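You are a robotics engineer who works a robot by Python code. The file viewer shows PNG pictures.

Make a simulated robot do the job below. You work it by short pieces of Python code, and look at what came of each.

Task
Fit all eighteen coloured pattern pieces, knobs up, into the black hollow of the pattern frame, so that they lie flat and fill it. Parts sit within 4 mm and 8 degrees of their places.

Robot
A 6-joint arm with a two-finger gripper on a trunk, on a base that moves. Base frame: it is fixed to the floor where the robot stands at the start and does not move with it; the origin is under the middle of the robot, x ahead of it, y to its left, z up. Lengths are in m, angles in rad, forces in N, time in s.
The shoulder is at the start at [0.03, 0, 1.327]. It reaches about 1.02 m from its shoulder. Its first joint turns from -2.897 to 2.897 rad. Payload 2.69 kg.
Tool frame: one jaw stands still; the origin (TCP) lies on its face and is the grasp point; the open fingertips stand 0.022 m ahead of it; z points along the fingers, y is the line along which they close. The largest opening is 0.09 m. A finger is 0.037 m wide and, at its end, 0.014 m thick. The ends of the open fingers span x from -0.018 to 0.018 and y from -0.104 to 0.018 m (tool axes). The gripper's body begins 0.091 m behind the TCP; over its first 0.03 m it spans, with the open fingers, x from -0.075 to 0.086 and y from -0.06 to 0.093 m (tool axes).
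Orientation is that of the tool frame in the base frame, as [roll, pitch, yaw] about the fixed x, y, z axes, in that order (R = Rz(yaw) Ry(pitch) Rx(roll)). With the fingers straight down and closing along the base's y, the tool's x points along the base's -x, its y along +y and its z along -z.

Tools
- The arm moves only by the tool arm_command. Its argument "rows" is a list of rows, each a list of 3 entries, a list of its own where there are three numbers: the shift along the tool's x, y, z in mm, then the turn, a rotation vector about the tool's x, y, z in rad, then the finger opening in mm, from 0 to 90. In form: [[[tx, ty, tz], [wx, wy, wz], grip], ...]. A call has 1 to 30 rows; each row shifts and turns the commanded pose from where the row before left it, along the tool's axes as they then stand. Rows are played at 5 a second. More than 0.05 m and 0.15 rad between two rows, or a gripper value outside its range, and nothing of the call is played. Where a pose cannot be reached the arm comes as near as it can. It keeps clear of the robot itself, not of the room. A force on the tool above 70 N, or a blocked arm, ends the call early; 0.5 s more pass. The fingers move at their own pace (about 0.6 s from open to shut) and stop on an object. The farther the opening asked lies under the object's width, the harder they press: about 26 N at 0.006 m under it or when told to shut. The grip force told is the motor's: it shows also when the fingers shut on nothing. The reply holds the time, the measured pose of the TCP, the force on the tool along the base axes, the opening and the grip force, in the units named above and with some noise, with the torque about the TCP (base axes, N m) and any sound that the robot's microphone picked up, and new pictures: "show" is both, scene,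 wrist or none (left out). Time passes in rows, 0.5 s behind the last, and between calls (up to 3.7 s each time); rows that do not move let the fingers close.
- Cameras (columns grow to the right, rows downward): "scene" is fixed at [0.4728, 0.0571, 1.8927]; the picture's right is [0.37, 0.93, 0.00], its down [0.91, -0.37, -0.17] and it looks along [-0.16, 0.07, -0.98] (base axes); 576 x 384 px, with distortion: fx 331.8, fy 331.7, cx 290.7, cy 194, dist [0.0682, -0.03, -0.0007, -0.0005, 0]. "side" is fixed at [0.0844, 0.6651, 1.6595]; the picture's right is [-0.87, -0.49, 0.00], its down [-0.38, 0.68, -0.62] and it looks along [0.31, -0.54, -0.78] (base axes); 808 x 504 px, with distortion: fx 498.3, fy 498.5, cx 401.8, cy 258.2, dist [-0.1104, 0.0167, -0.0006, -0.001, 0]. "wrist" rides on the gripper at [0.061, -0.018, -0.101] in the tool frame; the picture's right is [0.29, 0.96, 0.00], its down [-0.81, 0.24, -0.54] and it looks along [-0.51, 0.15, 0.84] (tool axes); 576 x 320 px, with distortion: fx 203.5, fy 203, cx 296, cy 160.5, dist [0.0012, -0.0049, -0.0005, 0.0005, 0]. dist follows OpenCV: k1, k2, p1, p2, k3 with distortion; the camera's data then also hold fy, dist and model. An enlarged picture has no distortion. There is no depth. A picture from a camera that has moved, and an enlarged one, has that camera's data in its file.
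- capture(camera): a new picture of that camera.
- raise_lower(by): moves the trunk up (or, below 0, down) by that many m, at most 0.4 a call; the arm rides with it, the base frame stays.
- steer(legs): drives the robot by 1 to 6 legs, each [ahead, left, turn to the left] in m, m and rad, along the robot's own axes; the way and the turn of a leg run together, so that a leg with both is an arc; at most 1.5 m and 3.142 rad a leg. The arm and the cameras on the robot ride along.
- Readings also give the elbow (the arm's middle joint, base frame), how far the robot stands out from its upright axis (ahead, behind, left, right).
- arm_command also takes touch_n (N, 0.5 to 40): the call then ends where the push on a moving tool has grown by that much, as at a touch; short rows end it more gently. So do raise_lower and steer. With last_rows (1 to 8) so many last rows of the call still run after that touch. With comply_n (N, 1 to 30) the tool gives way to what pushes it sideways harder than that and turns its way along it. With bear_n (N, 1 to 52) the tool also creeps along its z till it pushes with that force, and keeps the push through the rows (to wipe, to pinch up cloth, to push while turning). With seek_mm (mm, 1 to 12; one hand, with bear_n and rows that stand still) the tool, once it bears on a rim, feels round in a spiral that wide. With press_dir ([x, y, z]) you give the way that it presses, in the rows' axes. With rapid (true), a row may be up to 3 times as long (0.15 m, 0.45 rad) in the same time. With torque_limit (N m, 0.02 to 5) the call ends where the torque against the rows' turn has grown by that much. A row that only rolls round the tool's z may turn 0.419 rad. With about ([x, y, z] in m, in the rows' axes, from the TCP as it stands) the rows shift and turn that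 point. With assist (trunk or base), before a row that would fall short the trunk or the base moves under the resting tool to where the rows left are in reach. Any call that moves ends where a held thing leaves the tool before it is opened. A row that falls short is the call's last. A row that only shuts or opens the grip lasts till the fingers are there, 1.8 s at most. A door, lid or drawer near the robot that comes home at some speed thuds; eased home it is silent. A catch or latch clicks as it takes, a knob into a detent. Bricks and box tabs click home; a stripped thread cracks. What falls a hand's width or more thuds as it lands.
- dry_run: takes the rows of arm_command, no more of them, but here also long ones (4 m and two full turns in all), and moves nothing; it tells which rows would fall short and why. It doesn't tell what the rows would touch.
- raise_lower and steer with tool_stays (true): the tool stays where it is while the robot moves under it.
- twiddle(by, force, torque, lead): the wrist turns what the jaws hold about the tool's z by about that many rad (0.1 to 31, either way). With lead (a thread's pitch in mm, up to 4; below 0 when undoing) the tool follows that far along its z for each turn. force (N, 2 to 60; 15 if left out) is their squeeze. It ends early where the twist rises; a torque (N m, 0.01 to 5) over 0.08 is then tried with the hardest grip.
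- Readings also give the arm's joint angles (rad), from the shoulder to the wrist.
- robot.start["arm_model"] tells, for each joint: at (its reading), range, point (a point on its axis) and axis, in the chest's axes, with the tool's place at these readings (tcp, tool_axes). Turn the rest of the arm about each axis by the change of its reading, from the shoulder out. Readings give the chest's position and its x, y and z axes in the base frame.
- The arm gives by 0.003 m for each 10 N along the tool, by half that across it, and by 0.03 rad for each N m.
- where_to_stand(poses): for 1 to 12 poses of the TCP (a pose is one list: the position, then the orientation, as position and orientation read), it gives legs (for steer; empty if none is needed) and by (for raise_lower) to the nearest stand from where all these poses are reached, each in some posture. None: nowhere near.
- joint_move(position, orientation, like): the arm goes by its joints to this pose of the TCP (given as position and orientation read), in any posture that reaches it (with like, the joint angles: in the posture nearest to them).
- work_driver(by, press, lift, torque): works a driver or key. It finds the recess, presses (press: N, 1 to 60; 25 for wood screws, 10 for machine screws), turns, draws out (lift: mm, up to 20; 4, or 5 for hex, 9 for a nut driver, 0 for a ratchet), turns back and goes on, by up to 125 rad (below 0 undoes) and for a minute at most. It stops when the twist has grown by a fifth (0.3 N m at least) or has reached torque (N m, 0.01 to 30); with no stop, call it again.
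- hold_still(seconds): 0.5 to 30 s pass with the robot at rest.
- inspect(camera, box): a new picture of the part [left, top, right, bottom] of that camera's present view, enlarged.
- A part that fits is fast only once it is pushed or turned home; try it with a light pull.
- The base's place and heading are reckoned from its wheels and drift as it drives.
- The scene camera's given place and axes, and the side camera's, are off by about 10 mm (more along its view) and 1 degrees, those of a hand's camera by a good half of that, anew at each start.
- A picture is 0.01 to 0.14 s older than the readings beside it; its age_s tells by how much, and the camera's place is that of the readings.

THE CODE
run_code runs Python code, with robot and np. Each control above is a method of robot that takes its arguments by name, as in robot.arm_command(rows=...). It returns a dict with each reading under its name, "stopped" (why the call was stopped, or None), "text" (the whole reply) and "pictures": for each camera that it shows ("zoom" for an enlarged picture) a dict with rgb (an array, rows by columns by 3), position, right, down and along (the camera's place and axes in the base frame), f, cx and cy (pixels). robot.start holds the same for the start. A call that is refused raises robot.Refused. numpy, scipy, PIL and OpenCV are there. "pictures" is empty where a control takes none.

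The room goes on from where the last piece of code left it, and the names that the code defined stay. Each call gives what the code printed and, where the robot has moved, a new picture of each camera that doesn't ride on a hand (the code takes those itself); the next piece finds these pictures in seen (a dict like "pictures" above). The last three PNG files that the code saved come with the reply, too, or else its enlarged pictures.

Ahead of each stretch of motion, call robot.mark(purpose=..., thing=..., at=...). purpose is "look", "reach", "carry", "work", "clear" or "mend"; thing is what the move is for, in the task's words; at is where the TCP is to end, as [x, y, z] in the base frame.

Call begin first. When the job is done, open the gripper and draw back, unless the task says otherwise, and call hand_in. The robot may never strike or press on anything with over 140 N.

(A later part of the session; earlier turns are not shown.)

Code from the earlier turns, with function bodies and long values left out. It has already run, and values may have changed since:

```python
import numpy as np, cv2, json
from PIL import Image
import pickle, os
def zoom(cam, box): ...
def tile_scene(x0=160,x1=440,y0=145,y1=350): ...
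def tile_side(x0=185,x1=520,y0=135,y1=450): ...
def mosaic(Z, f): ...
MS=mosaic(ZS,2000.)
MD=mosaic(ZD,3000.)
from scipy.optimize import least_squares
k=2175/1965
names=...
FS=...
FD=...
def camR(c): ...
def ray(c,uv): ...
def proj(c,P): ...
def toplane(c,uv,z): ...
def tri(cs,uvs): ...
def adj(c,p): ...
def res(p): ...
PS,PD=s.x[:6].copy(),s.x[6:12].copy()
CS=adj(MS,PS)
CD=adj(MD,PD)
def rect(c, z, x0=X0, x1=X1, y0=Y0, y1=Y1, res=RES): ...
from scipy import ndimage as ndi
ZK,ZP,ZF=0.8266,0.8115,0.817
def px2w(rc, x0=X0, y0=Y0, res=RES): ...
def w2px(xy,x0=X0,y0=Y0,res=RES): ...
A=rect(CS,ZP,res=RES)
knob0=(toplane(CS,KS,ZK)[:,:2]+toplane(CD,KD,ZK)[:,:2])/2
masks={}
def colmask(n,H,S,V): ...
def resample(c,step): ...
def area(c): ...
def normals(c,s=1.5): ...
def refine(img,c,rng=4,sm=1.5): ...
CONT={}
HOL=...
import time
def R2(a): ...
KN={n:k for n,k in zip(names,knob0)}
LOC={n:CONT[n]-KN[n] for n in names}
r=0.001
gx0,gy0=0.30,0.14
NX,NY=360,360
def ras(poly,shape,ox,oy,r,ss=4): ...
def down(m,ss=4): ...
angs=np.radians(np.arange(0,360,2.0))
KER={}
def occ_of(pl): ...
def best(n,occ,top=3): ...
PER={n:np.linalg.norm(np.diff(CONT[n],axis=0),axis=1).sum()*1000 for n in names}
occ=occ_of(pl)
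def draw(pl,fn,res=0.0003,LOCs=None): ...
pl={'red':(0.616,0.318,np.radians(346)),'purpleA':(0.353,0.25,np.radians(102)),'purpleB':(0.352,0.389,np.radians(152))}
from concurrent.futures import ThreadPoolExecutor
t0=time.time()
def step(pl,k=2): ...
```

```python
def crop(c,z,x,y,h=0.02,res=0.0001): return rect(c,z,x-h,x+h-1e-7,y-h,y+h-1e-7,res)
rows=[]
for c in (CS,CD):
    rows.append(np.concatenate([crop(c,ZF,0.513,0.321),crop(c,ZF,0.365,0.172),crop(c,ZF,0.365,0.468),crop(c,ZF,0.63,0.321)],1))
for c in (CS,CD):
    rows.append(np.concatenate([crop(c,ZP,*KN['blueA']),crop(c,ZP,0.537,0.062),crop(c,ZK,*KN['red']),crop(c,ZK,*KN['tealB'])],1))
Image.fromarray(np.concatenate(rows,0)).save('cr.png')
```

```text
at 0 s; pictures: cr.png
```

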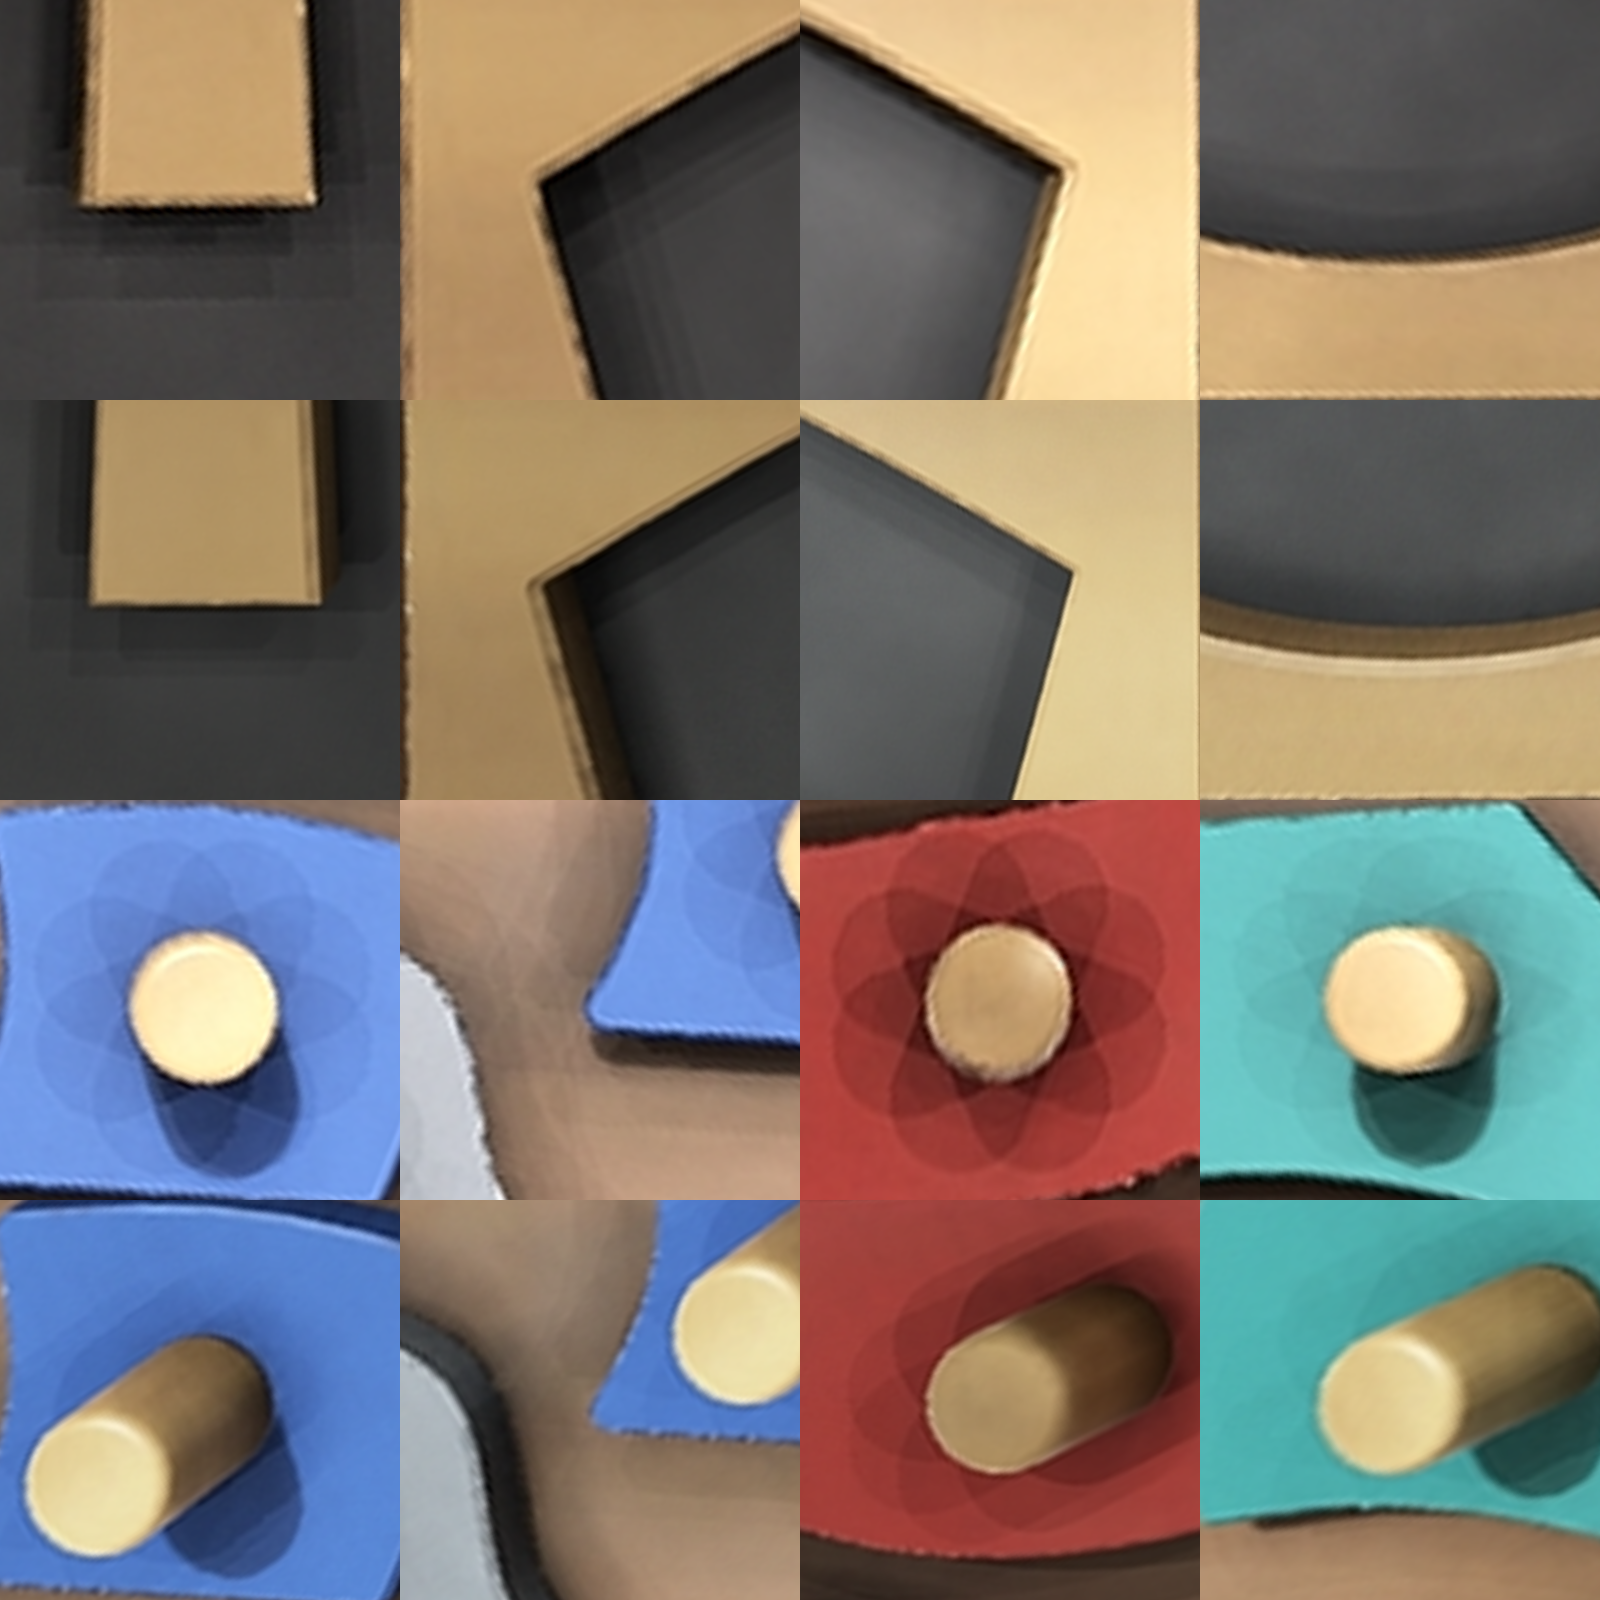

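```python
w=robot.capture(camera='wrist')
print(w.keys())
wp=w['pictures']['wrist']
Image.fromarray(wp['rgb']).resize((1152,640),Image.LANCZOS).save('w0.png')
z=zoom('scene',[300,0,480,120]); Image.fromarray(z['rgb']).resize((1152,768),Image.LANCZOS).save('g1.png')
z=zoom('side',[380,200,808,504]); Image.fromarray(z['rgb']).save('g2.png')
print(z['rgb'].shape)
```

```text
dict_keys(['stopped', 'text', 'taken', 'pictures'])
(507, 808, 3)
at 0 s; pictures: w0.png, g1.png, g2.png
```

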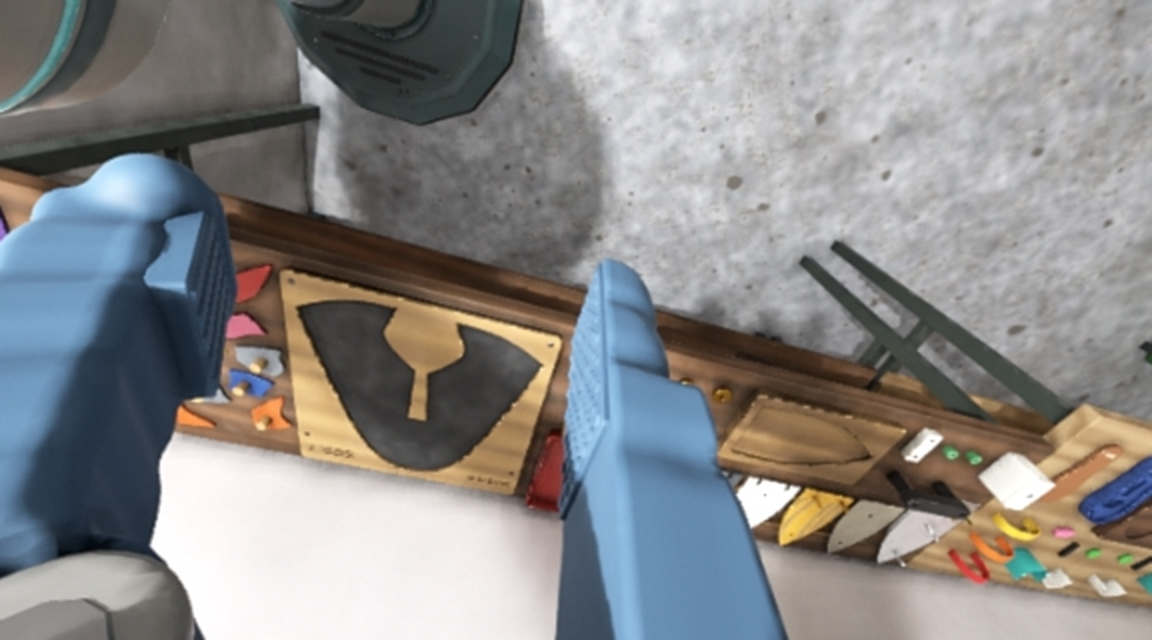

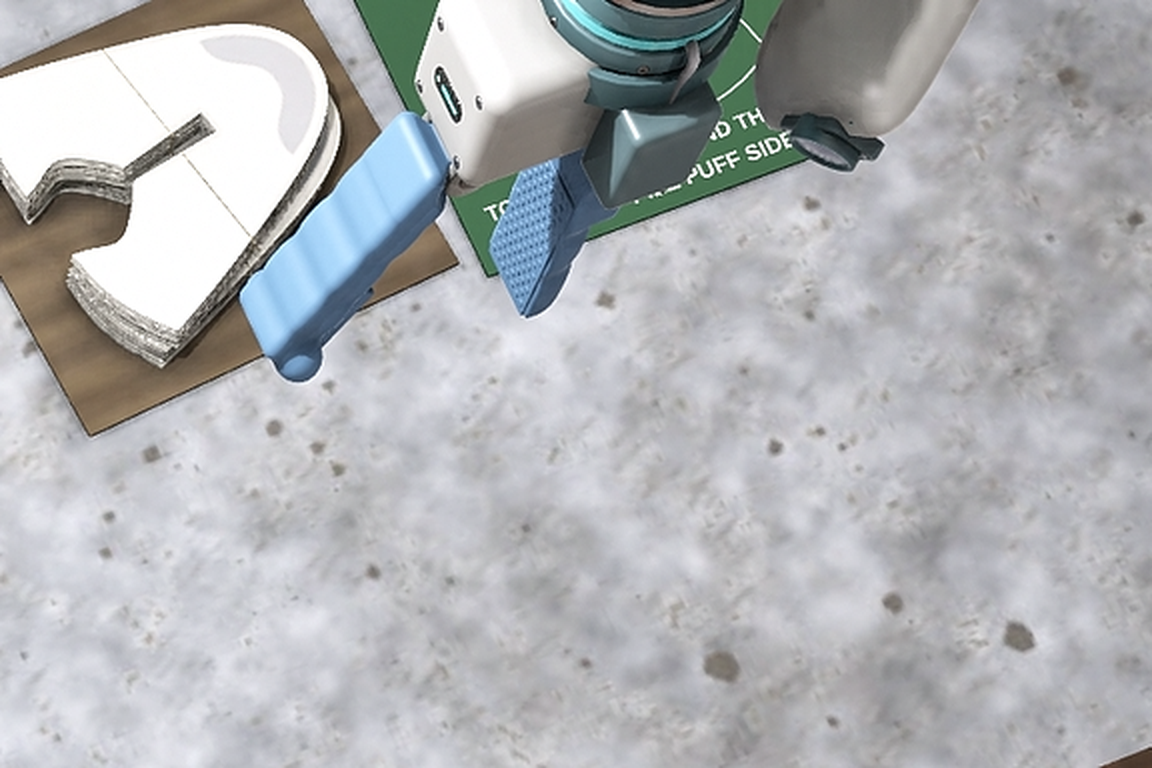

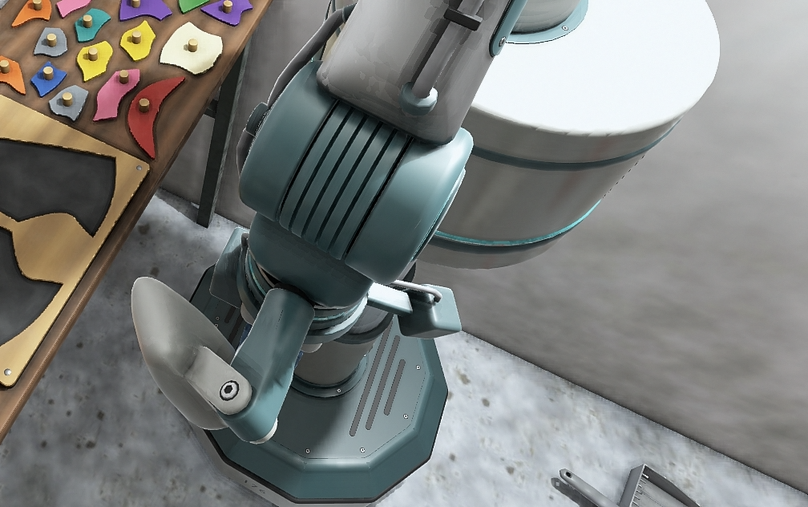

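```python
G1=zoom('scene',[325,0,421,64]); Image.fromarray(G1['rgb']).resize((1152,768),Image.LANCZOS).save('g1.png')
G2=zoom('wrist',[230,110,410,290]); Image.fromarray(G2['rgb']).resize((1152,640),Image.LANCZOS).save('g2.png')
G3=zoom('wrist',[0,60,180,240]); Image.fromarray(G3['rgb']).resize((1152,640),Image.LANCZOS).save('g3.png')
for g in (G1,G2,G3): print({a:c for a,c in g.items() if a!='rgb'},g['rgb'].shape)
```

```text
{'position': array([0.4728, 0.0571, 1.8927]), 'right': array([0.3748, 0.9271, 0.    ]), 'down': array([ 0.913 , -0.3691, -0.1735]), 'along': array([-0.1609,  0.065 , -0.9848]), 'f': 2022.9, 'cx': -205.1, 'cy': 1160.6, 'age_s': 0.044} (384, 576, 3)
{'position': array([0.0219, 0.4385, 1.2427]), 'right': array([-0.2869,  0.958 , -0.0009]), 'down': array([0.8087, 0.2427, 0.5358]), 'along': array([ 0.5135,  0.1529, -0.8444]), 'f': 360.4, 'cx': 245.4, 'cy': 89.5, 'age_s': 0.037} (320, 576, 3)
{'position': array([0.0219, 0.4385, 1.2427]), 'right': array([-0.2869,  0.958 , -0.0009]), 'down': array([0.8087, 0.2427, 0.5358]), 'along': array([ 0.5135,  0.1529, -0.8444]), 'f': 350.8, 'cx': 538.5, 'cy': 178.2, 'age_s': 0.037} (320, 576, 3)
at 0 s; pictures: g1.png, g2.png, g3.png
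```

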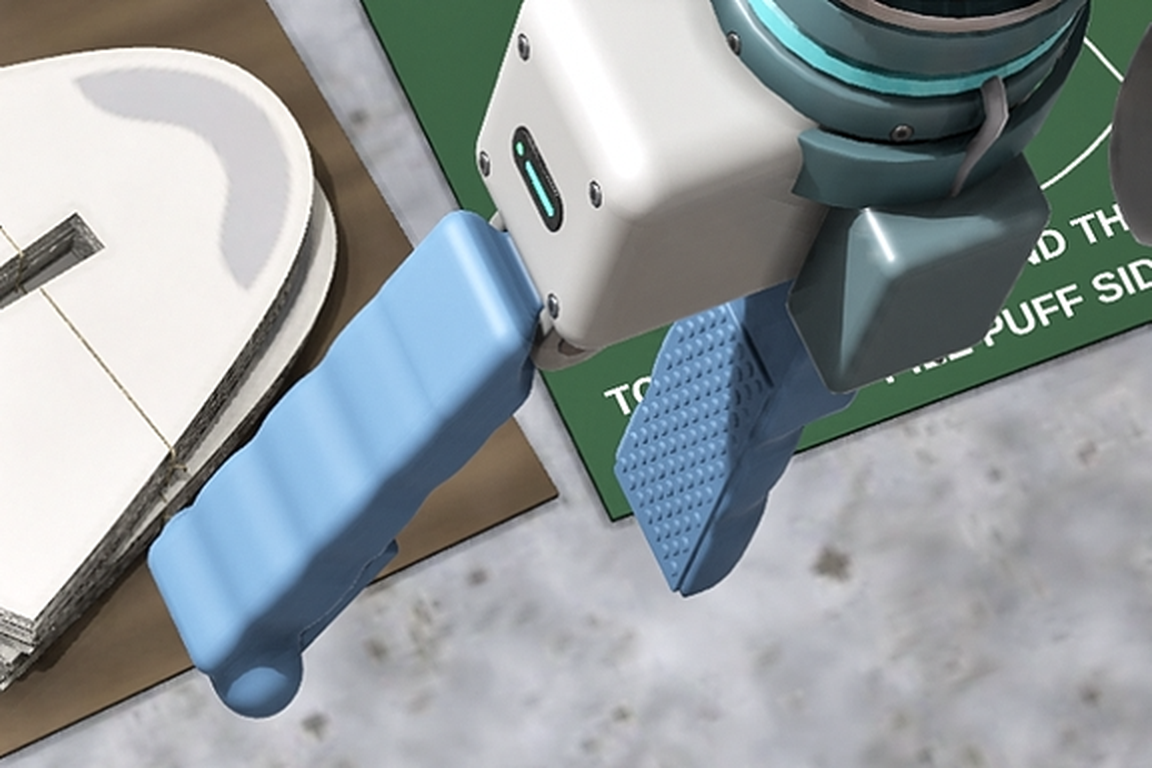

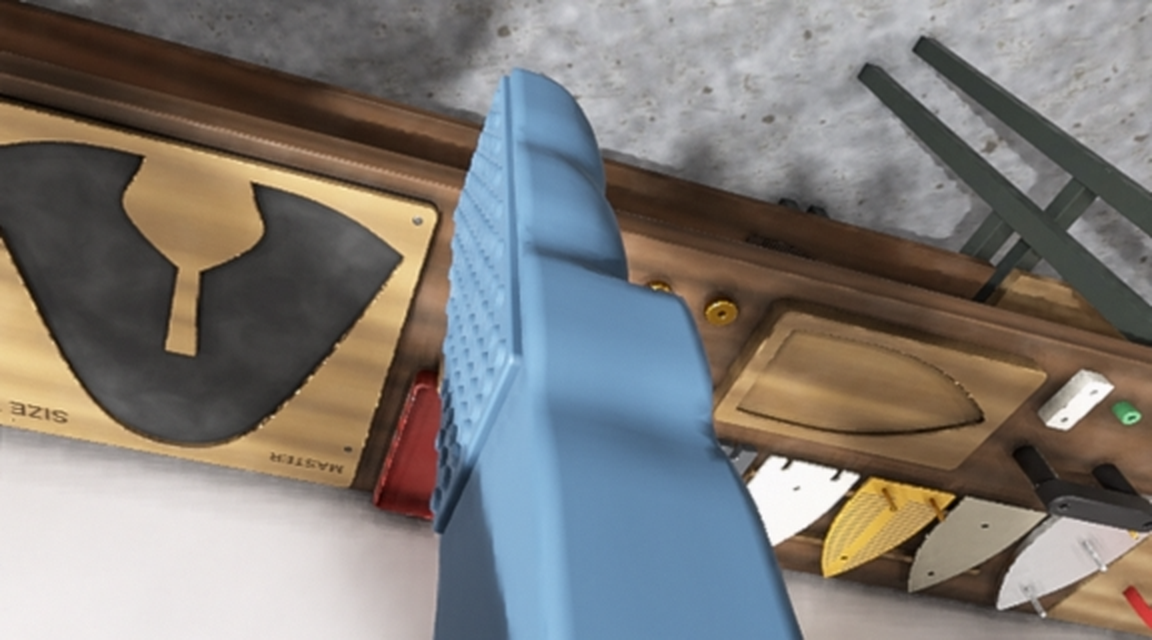

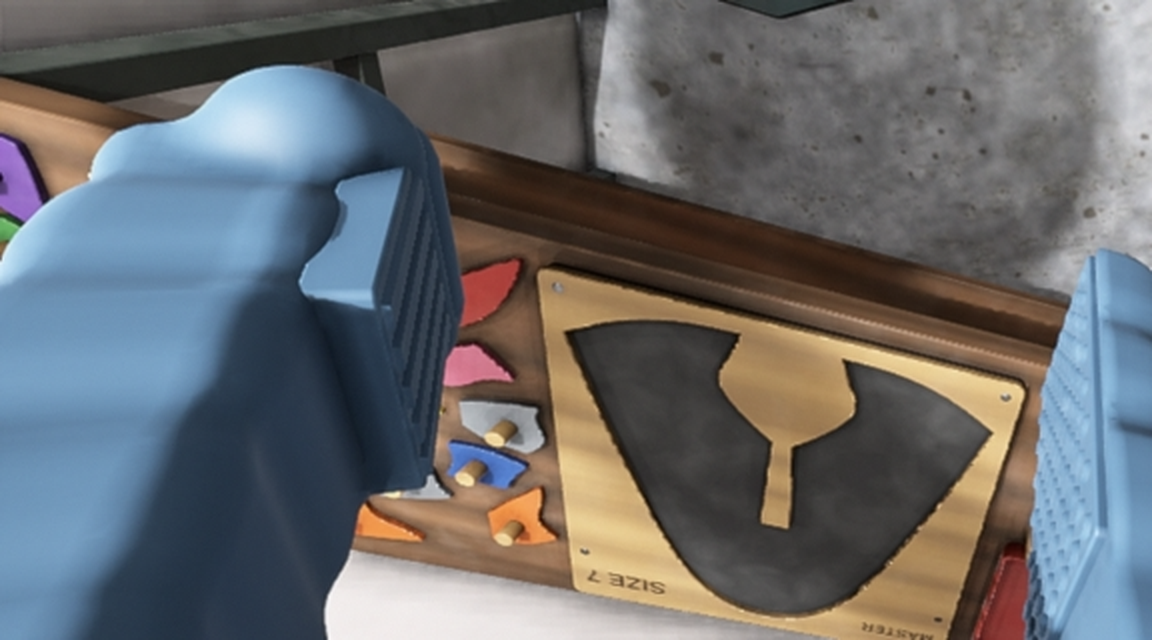

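```python
def undist(p):
    # returns undistorted pinhole copy of a full picture
    K=np.array([[p['f'],0,p['cx']],[0,p.get('fy',p['f']),p['cy']],[0,0,1]])
    q=dict(p); q['rgb']=cv2.undistort(p['rgb'],K,np.array(p['dist'])); return q
c1=zoom('scene',[150,320,246,384]); c2=zoom('side',[320,70,455,154])
Image.fromarray(c1['rgb']).save('g1.png');Image.fromarray(c2['rgb']).save('g2.png')
for z in (0.80,0.85,0.9,1.0):
    print(z,toplane(CS,[(290,1247),(225,1333),(160,1418)],z)[:,:2].round(3).tolist(), toplane(CD,np.array([(1155,36),(1155,17)])*k,z)[:,:2].round(3).tolist())
c3=zoom('scene',[330,0,480,100]); Image.fromarray(c3['rgb']).resize((1152,768),Image.LANCZOS).save('g3.png')
```

```text
0.8 [[0.674, -0.285], [0.701, -0.329], [0.726, -0.373]] [[0.675, -0.288], [0.683, -0.301]]
0.85 [[0.665, -0.269], [0.69, -0.312], [0.715, -0.353]] [[0.641, -0.232], [0.649, -0.245]]
0.9 [[0.655, -0.254], [0.679, -0.294], [0.703, -0.334]] [[0.607, -0.177], [0.614, -0.188]]
1.0 [[0.636, -0.222], [0.658, -0.259], [0.679, -0.294]] [[0.539, -0.066], [0.545, -0.076]]
at 0 s; pictures: g1.png, g2.png, g3.png
```

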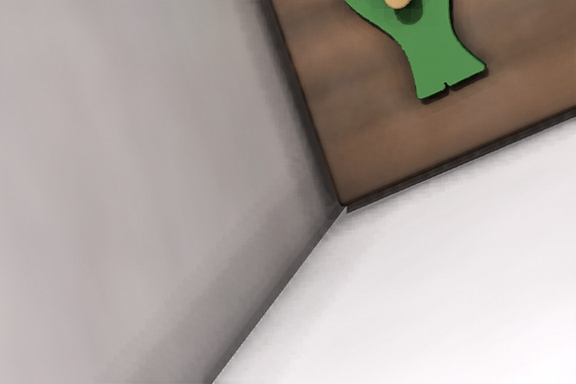

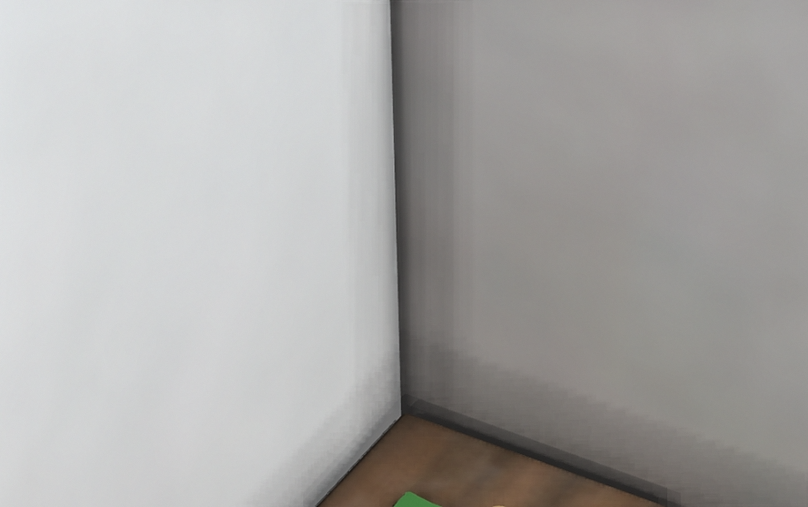

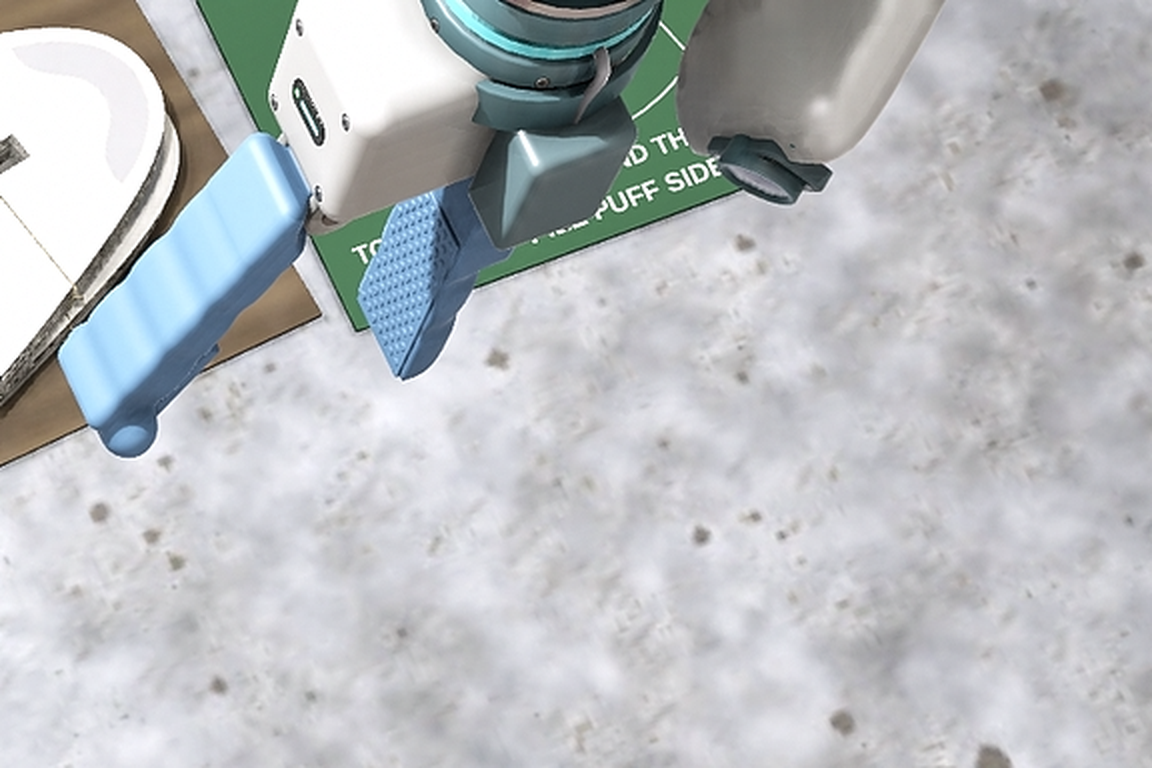

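```python
def edge_meas(c,P,N,rng,sig=1.0,img=None,tang=2.0):
    """P: 3D points, N: 3D outward dirs. returns measured image pts, image normals, strength, valid"""
    img=c['rgb'] if img is None else img
    uv=proj(c,P); 
    T=np.cross(N[:,:3],N[:,3:]) if N.shape[1]==6 else np.cross([0,0,1.],N)
    t=proj(c,P+T*1e-4)-uv; t/=np.linalg.norm(t,axis=1)[:,None]+1e-12
    n=np.c_[t[:,1],-t[:,0]]
    s=np.sign(np.sum((proj(c,P+N[:,:3]*1e-4)-uv)*n,1)); n*=s[:,None]
    m=rng+3*sig+1
    ts=np.arange(-m,m+0.01,0.25)
    f=c.setdefault('_f',img.astype(np.float32))
    pr=0
    for o in (-tang,-tang/2,0,tang/2,tang):
        Q=uv[:,None,:]+n[:,None,:]*ts[None,:,None]+t[:,None,:]*o
        pr=pr+cv2.remap(f,Q[...,0].astype(np.float32),Q[...,1].astype(np.float32),cv2.INTER_LINEAR,borderMode=cv2.BORDER_REPLICATE)/5
    g=np.linalg.norm(ndi.gaussian_filter1d(pr,sig*4,axis=1,order=1),axis=2)*4
    g[:,np.abs(ts)>rng]=0
    j=g.argmax(1); o=ts[j]; st=g.max(1)
    h,w=img.shape[:2]
    ok=(np.abs(o)<rng-0.3)&(uv[:,0]>m)&(uv[:,0]<w-m)&(uv[:,1]>m)&(uv[:,1]<h-m)
    k3=int(3*sig*4)
    ii=np.arange(len(j))
    cin=pr[ii,np.clip(j-k3,0,len(ts)-1)]; cout=pr[ii,np.clip(j+k3,0,len(ts)-1)]
    return uv+n*o[:,None],n,st,ok,cin,cout
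def knob_sil(cpos,xy,zb,zt,r,na=24,ns=5):
    u=np.array(xy)-cpos[:2]; a0=np.arctan2(u[1],u[0])
    a=a0+np.linspace(-1.45,1.45,na); n=np.c_[np.cos(a),np.sin(a),np.zeros(na)]
    top=np.r_[xy,zt]+r*n; bot=np.r_[xy,zb]-r*n
    return np.r_[top,bot],np.r_[n,-n]
RK=0.0073
KN2={n:KN[n].copy() for n in names}
par=np.r_[PS,PD,ZK-0.0005,ZP,RK,RK]
for it in range(4):
    cams=[adj(MS,par[:6]),adj(MD,par[6:12])]
    obs=[]
    for ci,c in enumerate(cams):
        c['_f']=c['rgb'].astype(np.float32)
        for i,n in enumerate(names):
            P,N=knob_sil(c['position'],KN2[n],par[13],par[12],par[14+ci])
            q,nn,st,ok,_,_=edge_meas(c,P,N,3.5 if it<2 else 2.5,0.8,tang=1.0)
            obs.append((ci,i,q,nn,ok&(st>4)))
    def rs(x):
        cams=[adj(MS,x[:6]),adj(MD,x[6:12])]; kk=x[16:].reshape(-1,2); r=[]
        for ci,i,q,nn,ok in obs:
            P,N=knob_sil(cams[ci]['position'],kk[i],x[13],x[12],x[14+ci])
            r.append((np.sum((proj(cams[ci],P)-q)*nn,1)*ok)/0.5)
        r.append(((toplane(cams[0],FS,ZF+x[12]-ZK+0.0005)-toplane(cams[1],FD,ZF+x[12]-ZK+0.0005))[:,:2].ravel()/0.0005))
        r+= [x[0:3]/0.008,x[3:6]/0.012,x[6:9]/0.008,x[9:12]/0.012]
        return np.concatenate(r)
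    s=least_squares(rs,np.r_[par,np.array([KN2[n] for n in names]).ravel()],x_scale=0.01,loss='soft_l1')
    par=s.x[:16]; KN2={n:s.x[16+2*i:18+2*i] for i,n in enumerate(names)}
    print(par,np.std(s.fun))
print({n:((KN2[n]-KN[n])*1000).round(2).tolist() for n in names})
```

```text
[-0.0069  0.0103 -0.002   0.0028 -0.0103  0.0014  0.0069 -0.0103  0.002  -0.003   0.0006  0.0002  0.8508  0.8355  0.0068  0.0067] 1.385259450839275
[-0.0095  0.0103 -0.0025  0.0042 -0.0163  0.002   0.0095 -0.0103  0.0025 -0.002  -0.0003  0.0009  0.8517  0.8365  0.0067  0.0068] 1.373157452263931
[-0.0068  0.0102 -0.0023  0.0032 -0.0103  0.0013  0.0068 -0.0102  0.0023 -0.0025  0.0006  0.0002  0.8505  0.8352  0.0067  0.0067] 0.9954787588243208
[-0.0098  0.0088 -0.0017  0.0049 -0.0182  0.0023  0.0098 -0.0088  0.0017 -0.0026 -0.0005  0.0011  0.8486  0.8333  0.0068  0.0068] 0.9927841718926737
{'purpleA': [-1.2, 13.62], 'cream': [-1.18, 11.2], 'red': [-1.31, 8.24], 'pinkA': [-1.97, 8.7], 'greyA': [-3.47, 7.37], 'yellowA': [-3.02, 10.53], 'yellowB': [-3.89, 9.2], 'blueA': [-4.2, 7.8], 'greenA': [-2.7, 14.21], 'purpleB': [-4.15, 11.94], 'tealA': [-4.77, 10.39], 'greyB': [-5.14, 9.14], 'orangeA': [-5.79, 7.24], 'tealB': [-4.33, 14.14], 'blueB': [-5.08, 13.58], 'pinkB': [-5.98, 12.25], 'orangeB': [-6.85, 10.07], 'greenB': [-6.78, 14.87]}
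at 0 s; pictures: none, as the robot has not moved
```

```python
KN2={n:KN[n].copy() for n in names}
par=np.r_[PS,PD,ZK-0.0005,ZP,RK,RK,ZF]
MS['_f']=MS['rgb'].astype(np.float32); MD['_f']=MD['rgb'].astype(np.float32)
# screw centres + frame corners refined by local patch matching between top-down views
def local_shift(ca,cb,z,xy,h=0.006):
    a=cv2.cvtColor(crop(ca,z,*xy,h=h+0.002),cv2.COLOR_RGB2GRAY).astype(np.float32); b=cv2.cvtColor(crop(cb,z,*xy,h=h),cv2.COLOR_RGB2GRAY).astype(np.float32)
    s=cv2.matchTemplate(a,b,cv2.TM_CCOEFF_NORMED); j=np.unravel_index(s.argmax(),s.shape)
    return (np.array(j)-20)*0.0001,s.max()
txt=[(0.6265,0.172),(0.622,0.188),(0.622,0.208),(0.622,0.226),(0.622,0.415),(0.622,0.433),(0.622,0.452),(0.622,0.470)]
TS=[];TD=[]
for xy in txt:
    d,sc=local_shift(CS,CD,ZF,xy,0.008); print(d*1000,round(float(sc),2))
    TS.append(proj(CS,np.r_[np.array(xy)+d,ZF])[0]); TD.append(proj(CD,np.r_[xy,ZF])[0])
TS=np.array(TS);TD=np.array(TD)
for it in range(4):
    cams=[adj(MS,par[:6]),adj(MD,par[6:12])]
    obs=[]
    for ci,c in enumerate(cams):
        for i,n in enumerate(names):
            P,N=knob_sil(c['position'],KN2[n],par[13],par[12],par[14+ci])
            q,nn,st,ok,_,_=edge_meas(c,P,N,3.5 if it<2 else 2.5,0.8,tang=1.0)
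            obs.append((ci,i,q,nn,ok&(st>4)))
    def rs(x):
        cams=[adj(MS,x[:6]),adj(MD,x[6:12])]; kk=x[17:].reshape(-1,2); r=[]
        for ci,i,q,nn,ok in obs:
            P,N=knob_sil(cams[ci]['position'],kk[i],x[13],x[12],x[14+ci])
            r.append((np.sum((proj(cams[ci],P)-q)*nn,1)*ok)/1.0)
        r.append(((toplane(cams[0],FS,x[16])-toplane(cams[1],FD,x[16]))[:,:2].ravel()/0.0005))
        r.append(((toplane(cams[0],TS,x[16])-toplane(cams[1],TD,x[16]))[:,:2].ravel()/0.00015))
        r+= [(x[0:3]-PS[:3])/1e-5,x[3:5]/0.012,[(x[5]-PS[5])/1e-5,(x[13]-ZP)/1e-5],x[6:9]/0.02,x[9:12]/0.02]
        return np.concatenate(r)
    s=least_squares(rs,np.r_[par,np.array([KN2[n] for n in names]).ravel()],x_scale=0.01,loss='soft_l1')
    par=s.x[:17]; KN2={n:s.x[17+2*i:19+2*i] for i,n in enumerate(names)}
    print(par,np.std(s.fun))
print({n:((KN2[n]-KN[n])*1000).round(2).tolist() for n in names})
```

```text
[-0.3  0.2] 0.99
[-0.3  0.2] 0.99
[-0.3  0.2] 0.99
[-0.3  0.2] 1.0
[-0.1  0.3] 0.99
[-0.1  0.3] 0.99
[-0.2  0.3] 0.99
[-0.1  0.3] 0.98
[-0.0059  0.001   0.0021  0.0043 -0.0124  0.0046 -0.0014 -0.0034 -0.0016 -0.0039  0.0003  0.0032  0.8272  0.8115  0.0069  0.0069  0.8179] 0.7017936956425652
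[-0.0059  0.001   0.0021  0.005  -0.0169  0.0046  0.0027 -0.0029 -0.0008 -0.0032 -0.0001  0.0033  0.8271  0.8115  0.0069  0.007   0.818 ] 0.704668828607266
[-0.0059  0.001   0.0021  0.005  -0.0154  0.0046  0.0012 -0.0029 -0.0009 -0.0033  0.0001  0.0033  0.8272  0.8115  0.0069  0.0069  0.818 ] 0.5301533437279624
[-0.0059  0.001   0.0021  0.0048 -0.016   0.0046  0.0018 -0.0031 -0.001  -0.0034 -0.      0.0033  0.8272  0.8115  0.0069  0.0069  0.818 ] 0.5133468943819991
{'purpleA': [-1.76, -0.12], 'cream': [-1.7, -0.08], 'red': [-1.95, 0.31], 'pinkA': [-1.36, 0.12], 'greyA': [-1.91, 0.75], 'yellowA': [-1.74, 0.1], 'yellowB': [-1.81, 0.4], 'blueA': [-1.39, 0.65], 'greenA': [-1.89, 0.4], 'purpleB': [-1.76, 0.0], 'tealA': [-1.54, 0.31], 'greyB': [-1.44, 0.64], 'orangeA': [-1.59, 0.74], 'tealB': [-1.8, 0.22], 'blueB': [-1.57, 0.55], 'pinkB': [-1.49, 0.47], 'orangeB': [-1.61, 0.45], 'greenB': [-1.8, 0.66]}
at 0 s; pictures: none, as the robot has not moved
```

```python
CS_old,CD_old=CS,CD; ZF_old=ZF
PS,PD=par[:6].copy(),par[6:12].copy()
CS=adj(MS,PS);CD=adj(MD,PD); ZK=0.8275; ZF=0.818; RK=0.007
def remap_pts(w,z0,z1): return toplane(CS,proj(CS_old,np.c_[w,np.full(len(w),z0)]),z1)[:,:2]
CONT={n:remap_pts(CONT[n],ZP,ZP) for n in names}
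HOL=remap_pts(HOL,ZF_old,ZF)
for n in pl:
    x,y,a=pl[n]; q=remap_pts(np.array([[x,y]]),ZF_old,ZF)[0]; pl[n]=(q[0],q[1],a)
KN=KN2
# hollow wall line: use only stretches where the wall is hidden (true silhouette), from either camera
Hs=resample(HOL,0.001); Nh=-normals(Hs,2)  # into the hollow
P=np.c_[Hs,np.full(len(Hs),ZF-0.0008)]; N=np.c_[Nh,np.zeros(len(Hs))]
import matplotlib; matplotlib.use('Agg'); import matplotlib.pyplot as plt
fig,ax=plt.subplots(2,1,figsize=(16,9))
HM=[]
for ci,c in enumerate((CS,CD)):
    q,nn,st,ok,_,_=edge_meas(c,P,N,4 if ci==0 else 6,0.8)
    w=toplane(c,q,ZF-0.0008)[:,:2]; off=np.sum((w-Hs)*Nh,1)
    v=P-c['position']; sl=np.sum(v[:,:2]*Nh,1)/-v[:,2]
    HM.append((off,sl,ok))
    ax[0].plot(np.where(ok&(sl>-0.01),off*1000,np.nan),'.',label=str(ci)); ax[1].plot(sl)
ax[1].plot(Hs[:,0]-0.5,'k');ax[1].plot(Hs[:,1]-0.32,'k--');ax[0].legend();ax[0].grid();plt.savefig('p.png');plt.close()
```

```text
Traceback (most recent call last):
  File "code18", line 14, in <module>
    import matplotlib; matplotlib.use('Agg'); import matplotlib.pyplot as plt
    ^^^^^^^^^^^^^^^^^
ModuleNotFoundError: No module named 'matplotlib'
at 0 s; pictures: none, as the robot has not moved
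```

```python
HM=[]
for ci,c in enumerate((CS,CD)):
    q,nn,st,ok,_,_=edge_meas(c,P,N,4 if ci==0 else 6,0.8)
    w=toplane(c,q,ZF-0.0008)[:,:2]; off=np.sum((w-Hs)*Nh,1)
    v=P-c['position']; sl=np.sum(v[:,:2]*Nh,1)/-v[:,2]
    HM.append((off,sl,ok))
for i in range(0,len(Hs)-20,20):
    s_=slice(i,i+20)
    print(i,Hs[i+10].round(3),*['| off %5.2f slope %5.2f'%(np.median(h[0][s_])*1000,np.median(h[1][s_])) for h in HM])
```

```text
0 [0.336 0.359] | off  0.20 slope  0.30 | off  0.86 slope -0.43
20 [0.355 0.366] | off  0.20 slope  0.30 | off  0.82 slope -0.45
40 [0.374 0.369] | off  0.19 slope  0.26 | off  0.65 slope -0.25
60 [0.391 0.359] | off  0.05 slope  0.17 | off  0.48 slope -0.05
80 [0.405 0.345] | off  0.05 slope  0.14 | off  0.30 slope  0.01
100 [0.419 0.33 ] | off  0.05 slope  0.15 | off  0.30 slope -0.00
120 [0.438 0.329] | off  0.19 slope  0.25 | off  0.53 slope -0.42
140 [0.458 0.33 ] | off  0.19 slope  0.25 | off  0.54 slope -0.42
160 [0.478 0.331] | off  0.05 slope  0.25 | off  0.54 slope -0.42
180 [0.498 0.332] | off  0.05 slope  0.25 | off  0.46 slope -0.41
200 [0.512 0.327] | off -0.08 slope  0.04 | off -0.14 slope  0.50
220 [0.509 0.31 ] | off -0.22 slope -0.23 | off -0.57 slope  0.47
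240 [0.489 0.31 ] | off -0.22 slope -0.23 | off -0.56 slope  0.40
260 [0.469 0.311] | off -0.22 slope -0.23 | off -0.56 slope  0.40
280 [0.449 0.312] | off -0.22 slope -0.23 | off -0.56 slope  0.40
300 [0.429 0.313] | off -0.22 slope -0.23 | off -0.56 slope  0.40
320 [0.413 0.304] | off -0.08 slope -0.19 | off -0.42 slope  0.57
340 [0.399 0.29 ] | off -0.08 slope -0.20 | off -0.42 slope  0.58
360 [0.384 0.277] | off -0.08 slope -0.21 | off -0.51 slope  0.58
380 [0.365 0.271] | off -0.22 slope -0.18 | off -0.49 slope  0.41
400 [0.347 0.278] | off -0.08 slope -0.15 | off -0.37 slope  0.30
420 [0.328 0.284] | off -0.08 slope -0.17 | off -0.46 slope  0.35
440 [0.328 0.265] | off -0.08 slope -0.12 | off -0.29 slope  0.26
460 [0.329 0.245] | off -0.08 slope -0.10 | off -0.21 slope  0.22
480 [0.333 0.226] | off -0.08 slope -0.08 | off -0.21 slope  0.14
500 [0.34  0.207] | off -0.08 slope -0.05 | off -0.13 slope  0.06
520 [0.349 0.189] | off -0.08 slope -0.04 | off -0.13 slope  0.01
540 [0.359 0.171] | off -0.08 slope -0.03 | off -0.05 slope -0.03
560 [0.375 0.17 ] | off -0.08 slope  0.12 | off  0.34 slope -0.66
580 [0.394 0.175] | off -0.08 slope  0.12 | off  0.34 slope -0.66
600 [0.413 0.181] | off -0.08 slope  0.12 | off  0.34 slope -0.66
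620 [0.432 0.187] | off -0.08 slope  0.12 | off  0.35 slope -0.67
640 [0.451 0.193] | off -0.08 slope  0.12 | off  0.35 slope -0.67
660 [0.47 0.2 ] | off  0.05 slope  0.12 | off  0.35 slope -0.67
680 [0.489 0.207] | off  0.05 slope  0.12 | off  0.35 slope -0.67
700 [0.507 0.214] | off -0.08 slope  0.12 | off  0.35 slope -0.68
720 [0.526 0.221] | off -0.08 slope  0.12 | off  0.35 slope -0.68
740 [0.545 0.228] | off -0.21 slope  0.12 | off  0.35 slope -0.68
760 [0.563 0.236] | off -0.08 slope  0.11 | off  0.36 slope -0.70
780 [0.581 0.245] | off -0.08 slope  0.10 | off  0.36 slope -0.72
800 [0.598 0.256] | off -0.08 slope  0.08 | off  0.36 slope -0.75
820 [0.613 0.269] | off -0.08 slope  0.04 | off  0.26 slope -0.77
840 [0.625 0.285] | off -0.08 slope -0.02 | off  0.15 slope -0.78
860 [0.633 0.303] | off -0.08 slope -0.09 | off  0.04 slope -0.73
880 [0.634 0.323] | off -0.08 slope -0.16 | off  0.04 slope -0.65
900 [0.631 0.343] | off -1.04 slope -0.24 | off -0.97 slope -0.47
920 [0.622 0.36 ] | off -1.63 slope -0.28 | off -1.62 slope -0.33
940 [0.609 0.375] | off -1.78 slope -0.30 | off -1.80 slope -0.20
960 [0.594 0.389] | off -0.21 slope -0.32 | off -0.28 slope -0.07
980 [0.577 0.399] | off -0.21 slope -0.33 | off -0.42 slope -0.01
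1000 [0.559 0.408] | off -0.35 slope -0.33 | off -0.49 slope  0.04
1020 [0.541 0.415] | off -1.71 slope -0.33 | off -0.49 slope  0.07
1040 [0.522 0.423] | off -0.35 slope -0.33 | off -0.55 slope  0.08
1060 [0.504 0.43 ] | off -0.22 slope -0.34 | off -0.55 slope  0.09
1080 [0.485 0.436] | off -0.36 slope -0.34 | off -0.61 slope  0.09
1100 [0.466 0.443] | off -0.22 slope -0.34 | off -0.54 slope  0.10
1120 [0.447 0.449] | off -0.22 slope -0.34 | off -0.57 slope  0.10
1140 [0.428 0.454] | off -2.02 slope -0.34 | off -1.56 slope  0.11
1160 [0.409 0.46 ] | off -1.89 slope -0.34 | off -1.61 slope  0.12
1180 [0.39  0.465] | off -2.03 slope -0.34 | off -1.60 slope  0.13
1200 [0.37 0.47] | off -1.90 slope -0.35 | off -1.58 slope  0.13
1220 [0.355 0.466] | off -0.23 slope -0.28 | off -0.64 slope  0.39
1240 [0.346 0.449] | off -0.23 slope -0.26 | off -0.64 slope  0.39
1260 [0.338 0.431] | off -0.23 slope -0.24 | off -0.72 slope  0.38
1280 [0.332 0.412] | off -0.23 slope -0.20 | off -1.03 slope  0.36
1300 [0.328 0.392] | off -0.22 slope -0.17 | off -0.50 slope  0.32
1320 [0.327 0.372] | off -0.22 slope -0.14 | off -0.35 slope  0.30
at 0 s; pictures: none, as the robot has not moved
```

```python
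from scipy.spatial import cKDTree
Hs=resample(HOL,0.0005); Nh=-normals(Hs,3)
P=np.c_[Hs,np.full(len(Hs),ZF-0.0008)]; N=np.c_[Nh,np.zeros(len(Hs))]
q,nn,st,ok,_,_=edge_meas(CS,P,N,4.5,0.8)
w=toplane(CS,q,ZF-0.0008)[:,:2]; off=np.sum((w-Hs)*Nh,1)
H1=Hs+Nh*ndi.median_filter(off,3,mode='wrap')[:,None]
def mir(p,ax):
    c=np.array([0.48,ax[0]]); R=R2(ax[1]); l=(p-c)@R; l[:,1]*=-1; return l@R.T+c
def sdist(poly,pts,tree=None,nrm=None):
    tree=tree or cKDTree(poly); nrm=normals(poly,1.5) if nrm is None else nrm
    d,j=tree.query(pts); s=np.sum((pts-poly[j])*nrm[j],1)
    return np.where(d>0.0008,np.sign(s)*d,s)
tr=cKDTree(H1); nr=normals(H1,3)
s=least_squares(lambda ax:sdist(H1,mir(H1,ax),tr,nr)*1000,[0.321,0.0],loss='soft_l1',f_scale=0.2,x_scale=0.01)
AX=s.x; print(AX,np.percentile(np.abs(s.fun),[50,90,99]))
# keep the better half (outer edge of low-y half, silhouette), average where both agree
d=sdist(H1,mir(H1,AX),tr,nr)   # + means mirrored point lies outside the hollow
corr=np.where(np.abs(d)<0.0005,-d/2,np.where(H1[:,1]>AX[0],-d,0))
H2=H1+nr*ndi.median_filter(corr,5,mode='wrap')[:,None]
H2=resample(ndi.gaussian_filter1d(H2,1.0,axis=0,mode='wrap'),0.0005)
HOL=H2
LOC={n:resample(CONT[n]-KN[n],0.0005) for n in names}
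# mirrored pair consistency
for a in ['purple','pink','grey','yellow','blue','green','teal','orange']:
    pa=LOC[a+'A']; pb=LOC[a+'B']*[1,-1]; t_=cKDTree(pa); n_=normals(pa)
    a0=-pl[a+'B'][2]-pl[a+'A'][2]
    s=least_squares(lambda x:sdist(pa,pb@R2(x[2]).T+x[:2],t_,n_)*1000,[0,0,a0],x_scale=[0.001,0.001,0.02],loss='soft_l1',f_scale=0.2)
    print(a,(s.x[:2]*1000).round(2),round(np.degrees(s.x[2]-a0),2),np.mean(s.fun).round(2),np.std(s.fun).round(2))
TR={n:(cKDTree(LOC[n]),normals(LOC[n])) for n in names}; TH=(cKDTree(HOL),normals(HOL,2))
def gaps(pl,sub=3):
    out={}
    for n in pl:
        x,y,a=pl[n]; p=LOC[n][::sub]@R2(a).T+[x,y]
        out[n,'wall']=-sdist(HOL,p,*TH)
        for m in pl:
            if m!=n and np.hypot(pl[m][0]-x,pl[m][1]-y)<0.125:
                out[n,m]=sdist(LOC[m],(p-pl[m][:2])@R2(pl[m][2]),*TR[m])
    return out
def opt(pl,its=4):
    pl={n:np.array(v,float) for n,v in pl.items()}; gp,gw=0.0013,0.001
    for it in range(its):
        g=gaps(pl); sel={}
        thr=0.006 if it==0 else 0.003 if it==1 else 0.0021
        for n in names:
            ks=[k_ for k_ in g if k_[0]==n]; G=np.array([g[k_] for k_ in ks]); o=np.sort(G,0); j=G.argmin(0)
            for i,k_ in enumerate(ks):
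                m=(j==i)&(o[0]<thr)&(o[1]>0.004)
                if m.sum()>2: sel[k_]=np.where(m)[0]
        def rs(x):
            p_={n:x[3*i:3*i+3] for i,n in enumerate(names)}; r=[]
            for (n,m),ii in sel.items():
                p=LOC[n][::3][ii]@R2(p_[n][2]).T+p_[n][:2]
                r.append((-sdist(HOL,p,*TH)-x[-1])*1.4 if m=='wall' else sdist(LOC[m],(p-p_[m][:2])@R2(p_[m][2]),*TR[m])-x[-2])
            return np.concatenate(r)*1000
        s=least_squares(rs,np.r_[np.concatenate([pl[n] for n in names]),gp,gw],x_scale=[0.001,0.001,0.03]*18+[0.001]*2,loss='soft_l1',f_scale=0.3,max_nfev=15)
        pl={n:s.x[3*i:3*i+3] for i,n in enumerate(names)}; gp,gw=s.x[-2:]
        print(gp,gw,np.std(s.fun))
    return pl,sel
PL,sel=opt(pl)
g=gaps(PL)
for n in names: print(n,PL[n][:2].round(4),round(np.degrees(PL[n][2]),1),{m:(round(np.median(g[n,m][ii])*1000,2),round(g[n,m].min()*1000,2)) for (n_,m),ii in sel.items() if n_==n})
draw(PL,'pz.png')
```

```text
[0.3211 0.0047] [0.0768 0.2374 1.3864]
purple [0.08 0.12] 0.88 -0.04 0.18
pink [-0.03  0.03] 0.65 0.04 0.15
grey [-0.11 -0.38] 1.01 0.07 0.17
yellow [0.1  0.03] -2.19 -0.03 0.13
blue [-0.1   0.09] -1.2 0.09 0.17
green [ 0.35 -0.08] 0.64 0.22 0.15
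teal [-0.25  0.23] -0.13 0.03 0.13
orange [-0.11 -0.14] -3.67 0.04 0.13
0.0010545794297172556 0.0011511029676693227 0.4781725972070253
0.0010471650214791022 0.0011386679815226753 0.20901762667836277
0.0010491971161786524 0.0011357027619502216 0.20686324710504064
0.0010491971161786524 0.0011357027619502216 0.20690333362577773
purpleA [0.3532 0.2496] 102.7 {'wall': (np.float64(1.2), np.float64(0.33)), 'pinkA': (np.float64(1.11), np.float64(0.92)), 'greyA': (np.float64(1.16), np.float64(0.84)), 'tealA': (np.float64(1.04), np.float64(0.65))}
cream [0.5525 0.3219] 1.0 {'wall': (np.float64(0.51), np.float64(0.28)), 'red': (np.float64(1.05), np.float64(0.58)), 'blueA': (np.float64(1.22), np.float64(1.08)), 'orangeA': (np.float64(1.02), np.float64(0.83)), 'blueB': (np.float64(1.01), np.float64(0.89)), 'orangeB': (np.float64(0.96), np.float64(0.82))}
red [0.6134 0.3226] 349.8 {'wall': (np.float64(1.14), np.float64(0.58)), 'cream': (np.float64(1.03), np.float64(0.57)), 'orangeA': (np.float64(1.17), np.float64(0.73)), 'orangeB': (np.float64(0.96), np.float64(0.8))}
pinkA [0.426  0.2508] 154.4 {'wall': (np.float64(1.0), np.float64(0.73)), 'purpleA': (np.float64(1.12), np.float64(0.92)), 'greyA': (np.float64(1.0), np.float64(0.76)), 'greenA': (np.float64(1.1), np.float64(0.68)), 'tealA': (np.float64(1.0), np.float64(0.73))}
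greyA [0.3668 0.2041] 16.8 {'wall': (np.float64(1.2), np.float64(0.79)), 'purpleA': (np.float64(1.15), np.float64(0.84)), 'pinkA': (np.float64(1.0), np.float64(0.82))}
yellowA [0.4986 0.3966] 197.9 {'wall': (np.float64(1.12), np.float64(0.92)), 'blueA': (np.float64(1.05), np.float64(0.5)), 'orangeB': (np.float64(1.01), np.float64(0.86)), 'greenB': (np.float64(1.0), np.float64(0.74))}
yellowB [0.4988 0.2457] 136.7 {'wall': (np.float64(1.12), np.float64(0.96)), 'greenA': (np.float64(1.03), np.float64(0.64)), 'orangeA': (np.float64(1.01), np.float64(0.61)), 'blueB': (np.float64(1.0), np.float64(0.72))}
blueA [0.4891 0.352 ] 276.2 {'wall': (np.float64(1.07), np.float64(0.75)), 'cream': (np.float64(1.2), np.float64(1.04)), 'yellowA': (np.float64(1.05), np.float64(0.49)), 'tealB': (np.float64(1.23), np.float64(0.9)), 'greenB': (np.float64(1.06), np.float64(0.69))}
greenA [0.4553 0.2194] 135.9 {'wall': (np.float64(1.34), np.float64(1.08)), 'pinkA': (np.float64(1.08), np.float64(0.7)), 'yellowB': (np.float64(1.04), np.float64(0.66)), 'tealA': (np.float64(1.07), np.float64(0.95)), 'blueB': (np.float64(1.23), np.float64(1.01))}
purpleB [0.3523 0.3912] 150.9 {'wall': (np.float64(1.22), np.float64(0.72)), 'greyB': (np.float64(1.1), np.float64(0.76)), 'tealB': (np.float64(1.42), np.float64(1.09)), 'pinkB': (np.float64(1.11), np.float64(0.89))}
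tealA [0.4292 0.2929] 97.5 {'wall': (np.float64(1.11), np.float64(0.91)), 'purpleA': (np.float64(1.05), np.float64(0.66)), 'pinkA': (np.float64(1.03), np.float64(0.76)), 'greenA': (np.float64(1.08), np.float64(0.94)), 'blueB': (np.float64(0.99), np.float64(0.68))}
greyB [0.3657 0.4374] 138.6 {'wall': (np.float64(1.14), np.float64(0.78)), 'purpleB': (np.float64(1.08), np.float64(0.8)), 'pinkB': (np.float64(0.98), np.float64(0.65))}
orangeA [0.5538 0.2573] 68.3 {'wall': (np.float64(1.06), np.float64(0.65)), 'cream': (np.float64(1.03), np.float64(0.84)), 'red': (np.float64(1.13), np.float64(0.78)), 'yellowB': (np.float64(1.04), np.float64(0.63))}
tealB [0.429 0.349] 89.2 {'wall': (np.float64(1.1), np.float64(0.91)), 'blueA': (np.float64(1.21), np.float64(0.88)), 'purpleB': (np.float64(1.4), np.float64(1.09)), 'pinkB': (np.float64(0.82), np.float64(0.62)), 'greenB': (np.float64(1.07), np.float64(0.98))}
blueB [0.4891 0.2901] 71.2 {'wall': (np.float64(1.17), np.float64(0.98)), 'cream': (np.float64(1.02), np.float64(0.9)), 'yellowB': (np.float64(1.0), np.float64(0.72)), 'greenA': (np.float64(1.23), np.float64(1.01)), 'tealA': (np.float64(1.02), np.float64(0.68))}
pinkB [0.4252 0.3908] 25.4 {'wall': (np.float64(0.98), np.float64(0.89)), 'purpleB': (np.float64(1.11), np.float64(0.94)), 'greyB': (np.float64(0.97), np.float64(0.66)), 'tealB': (np.float64(0.82), np.float64(0.65)), 'greenB': (np.float64(1.01), np.float64(0.85))}
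orangeB [0.5538 0.3855] 59.9 {'wall': (np.float64(1.03), np.float64(0.81)), 'cream': (np.float64(0.95), np.float64(0.81)), 'red': (np.float64(0.96), np.float64(0.8)), 'yellowA': (np.float64(1.01), np.float64(0.86))}
greenB [0.4543 0.4222] 276.0 {'wall': (np.float64(1.14), np.float64(0.96)), 'yellowA': (np.float64(1.01), np.float64(0.79)), 'blueA': (np.float64(1.06), np.float64(0.74)), 'tealB': (np.float64(1.08), np.float64(0.97)), 'pinkB': (np.float64(1.01), np.float64(0.87))}
at 0 s; pictures: pz.png
```

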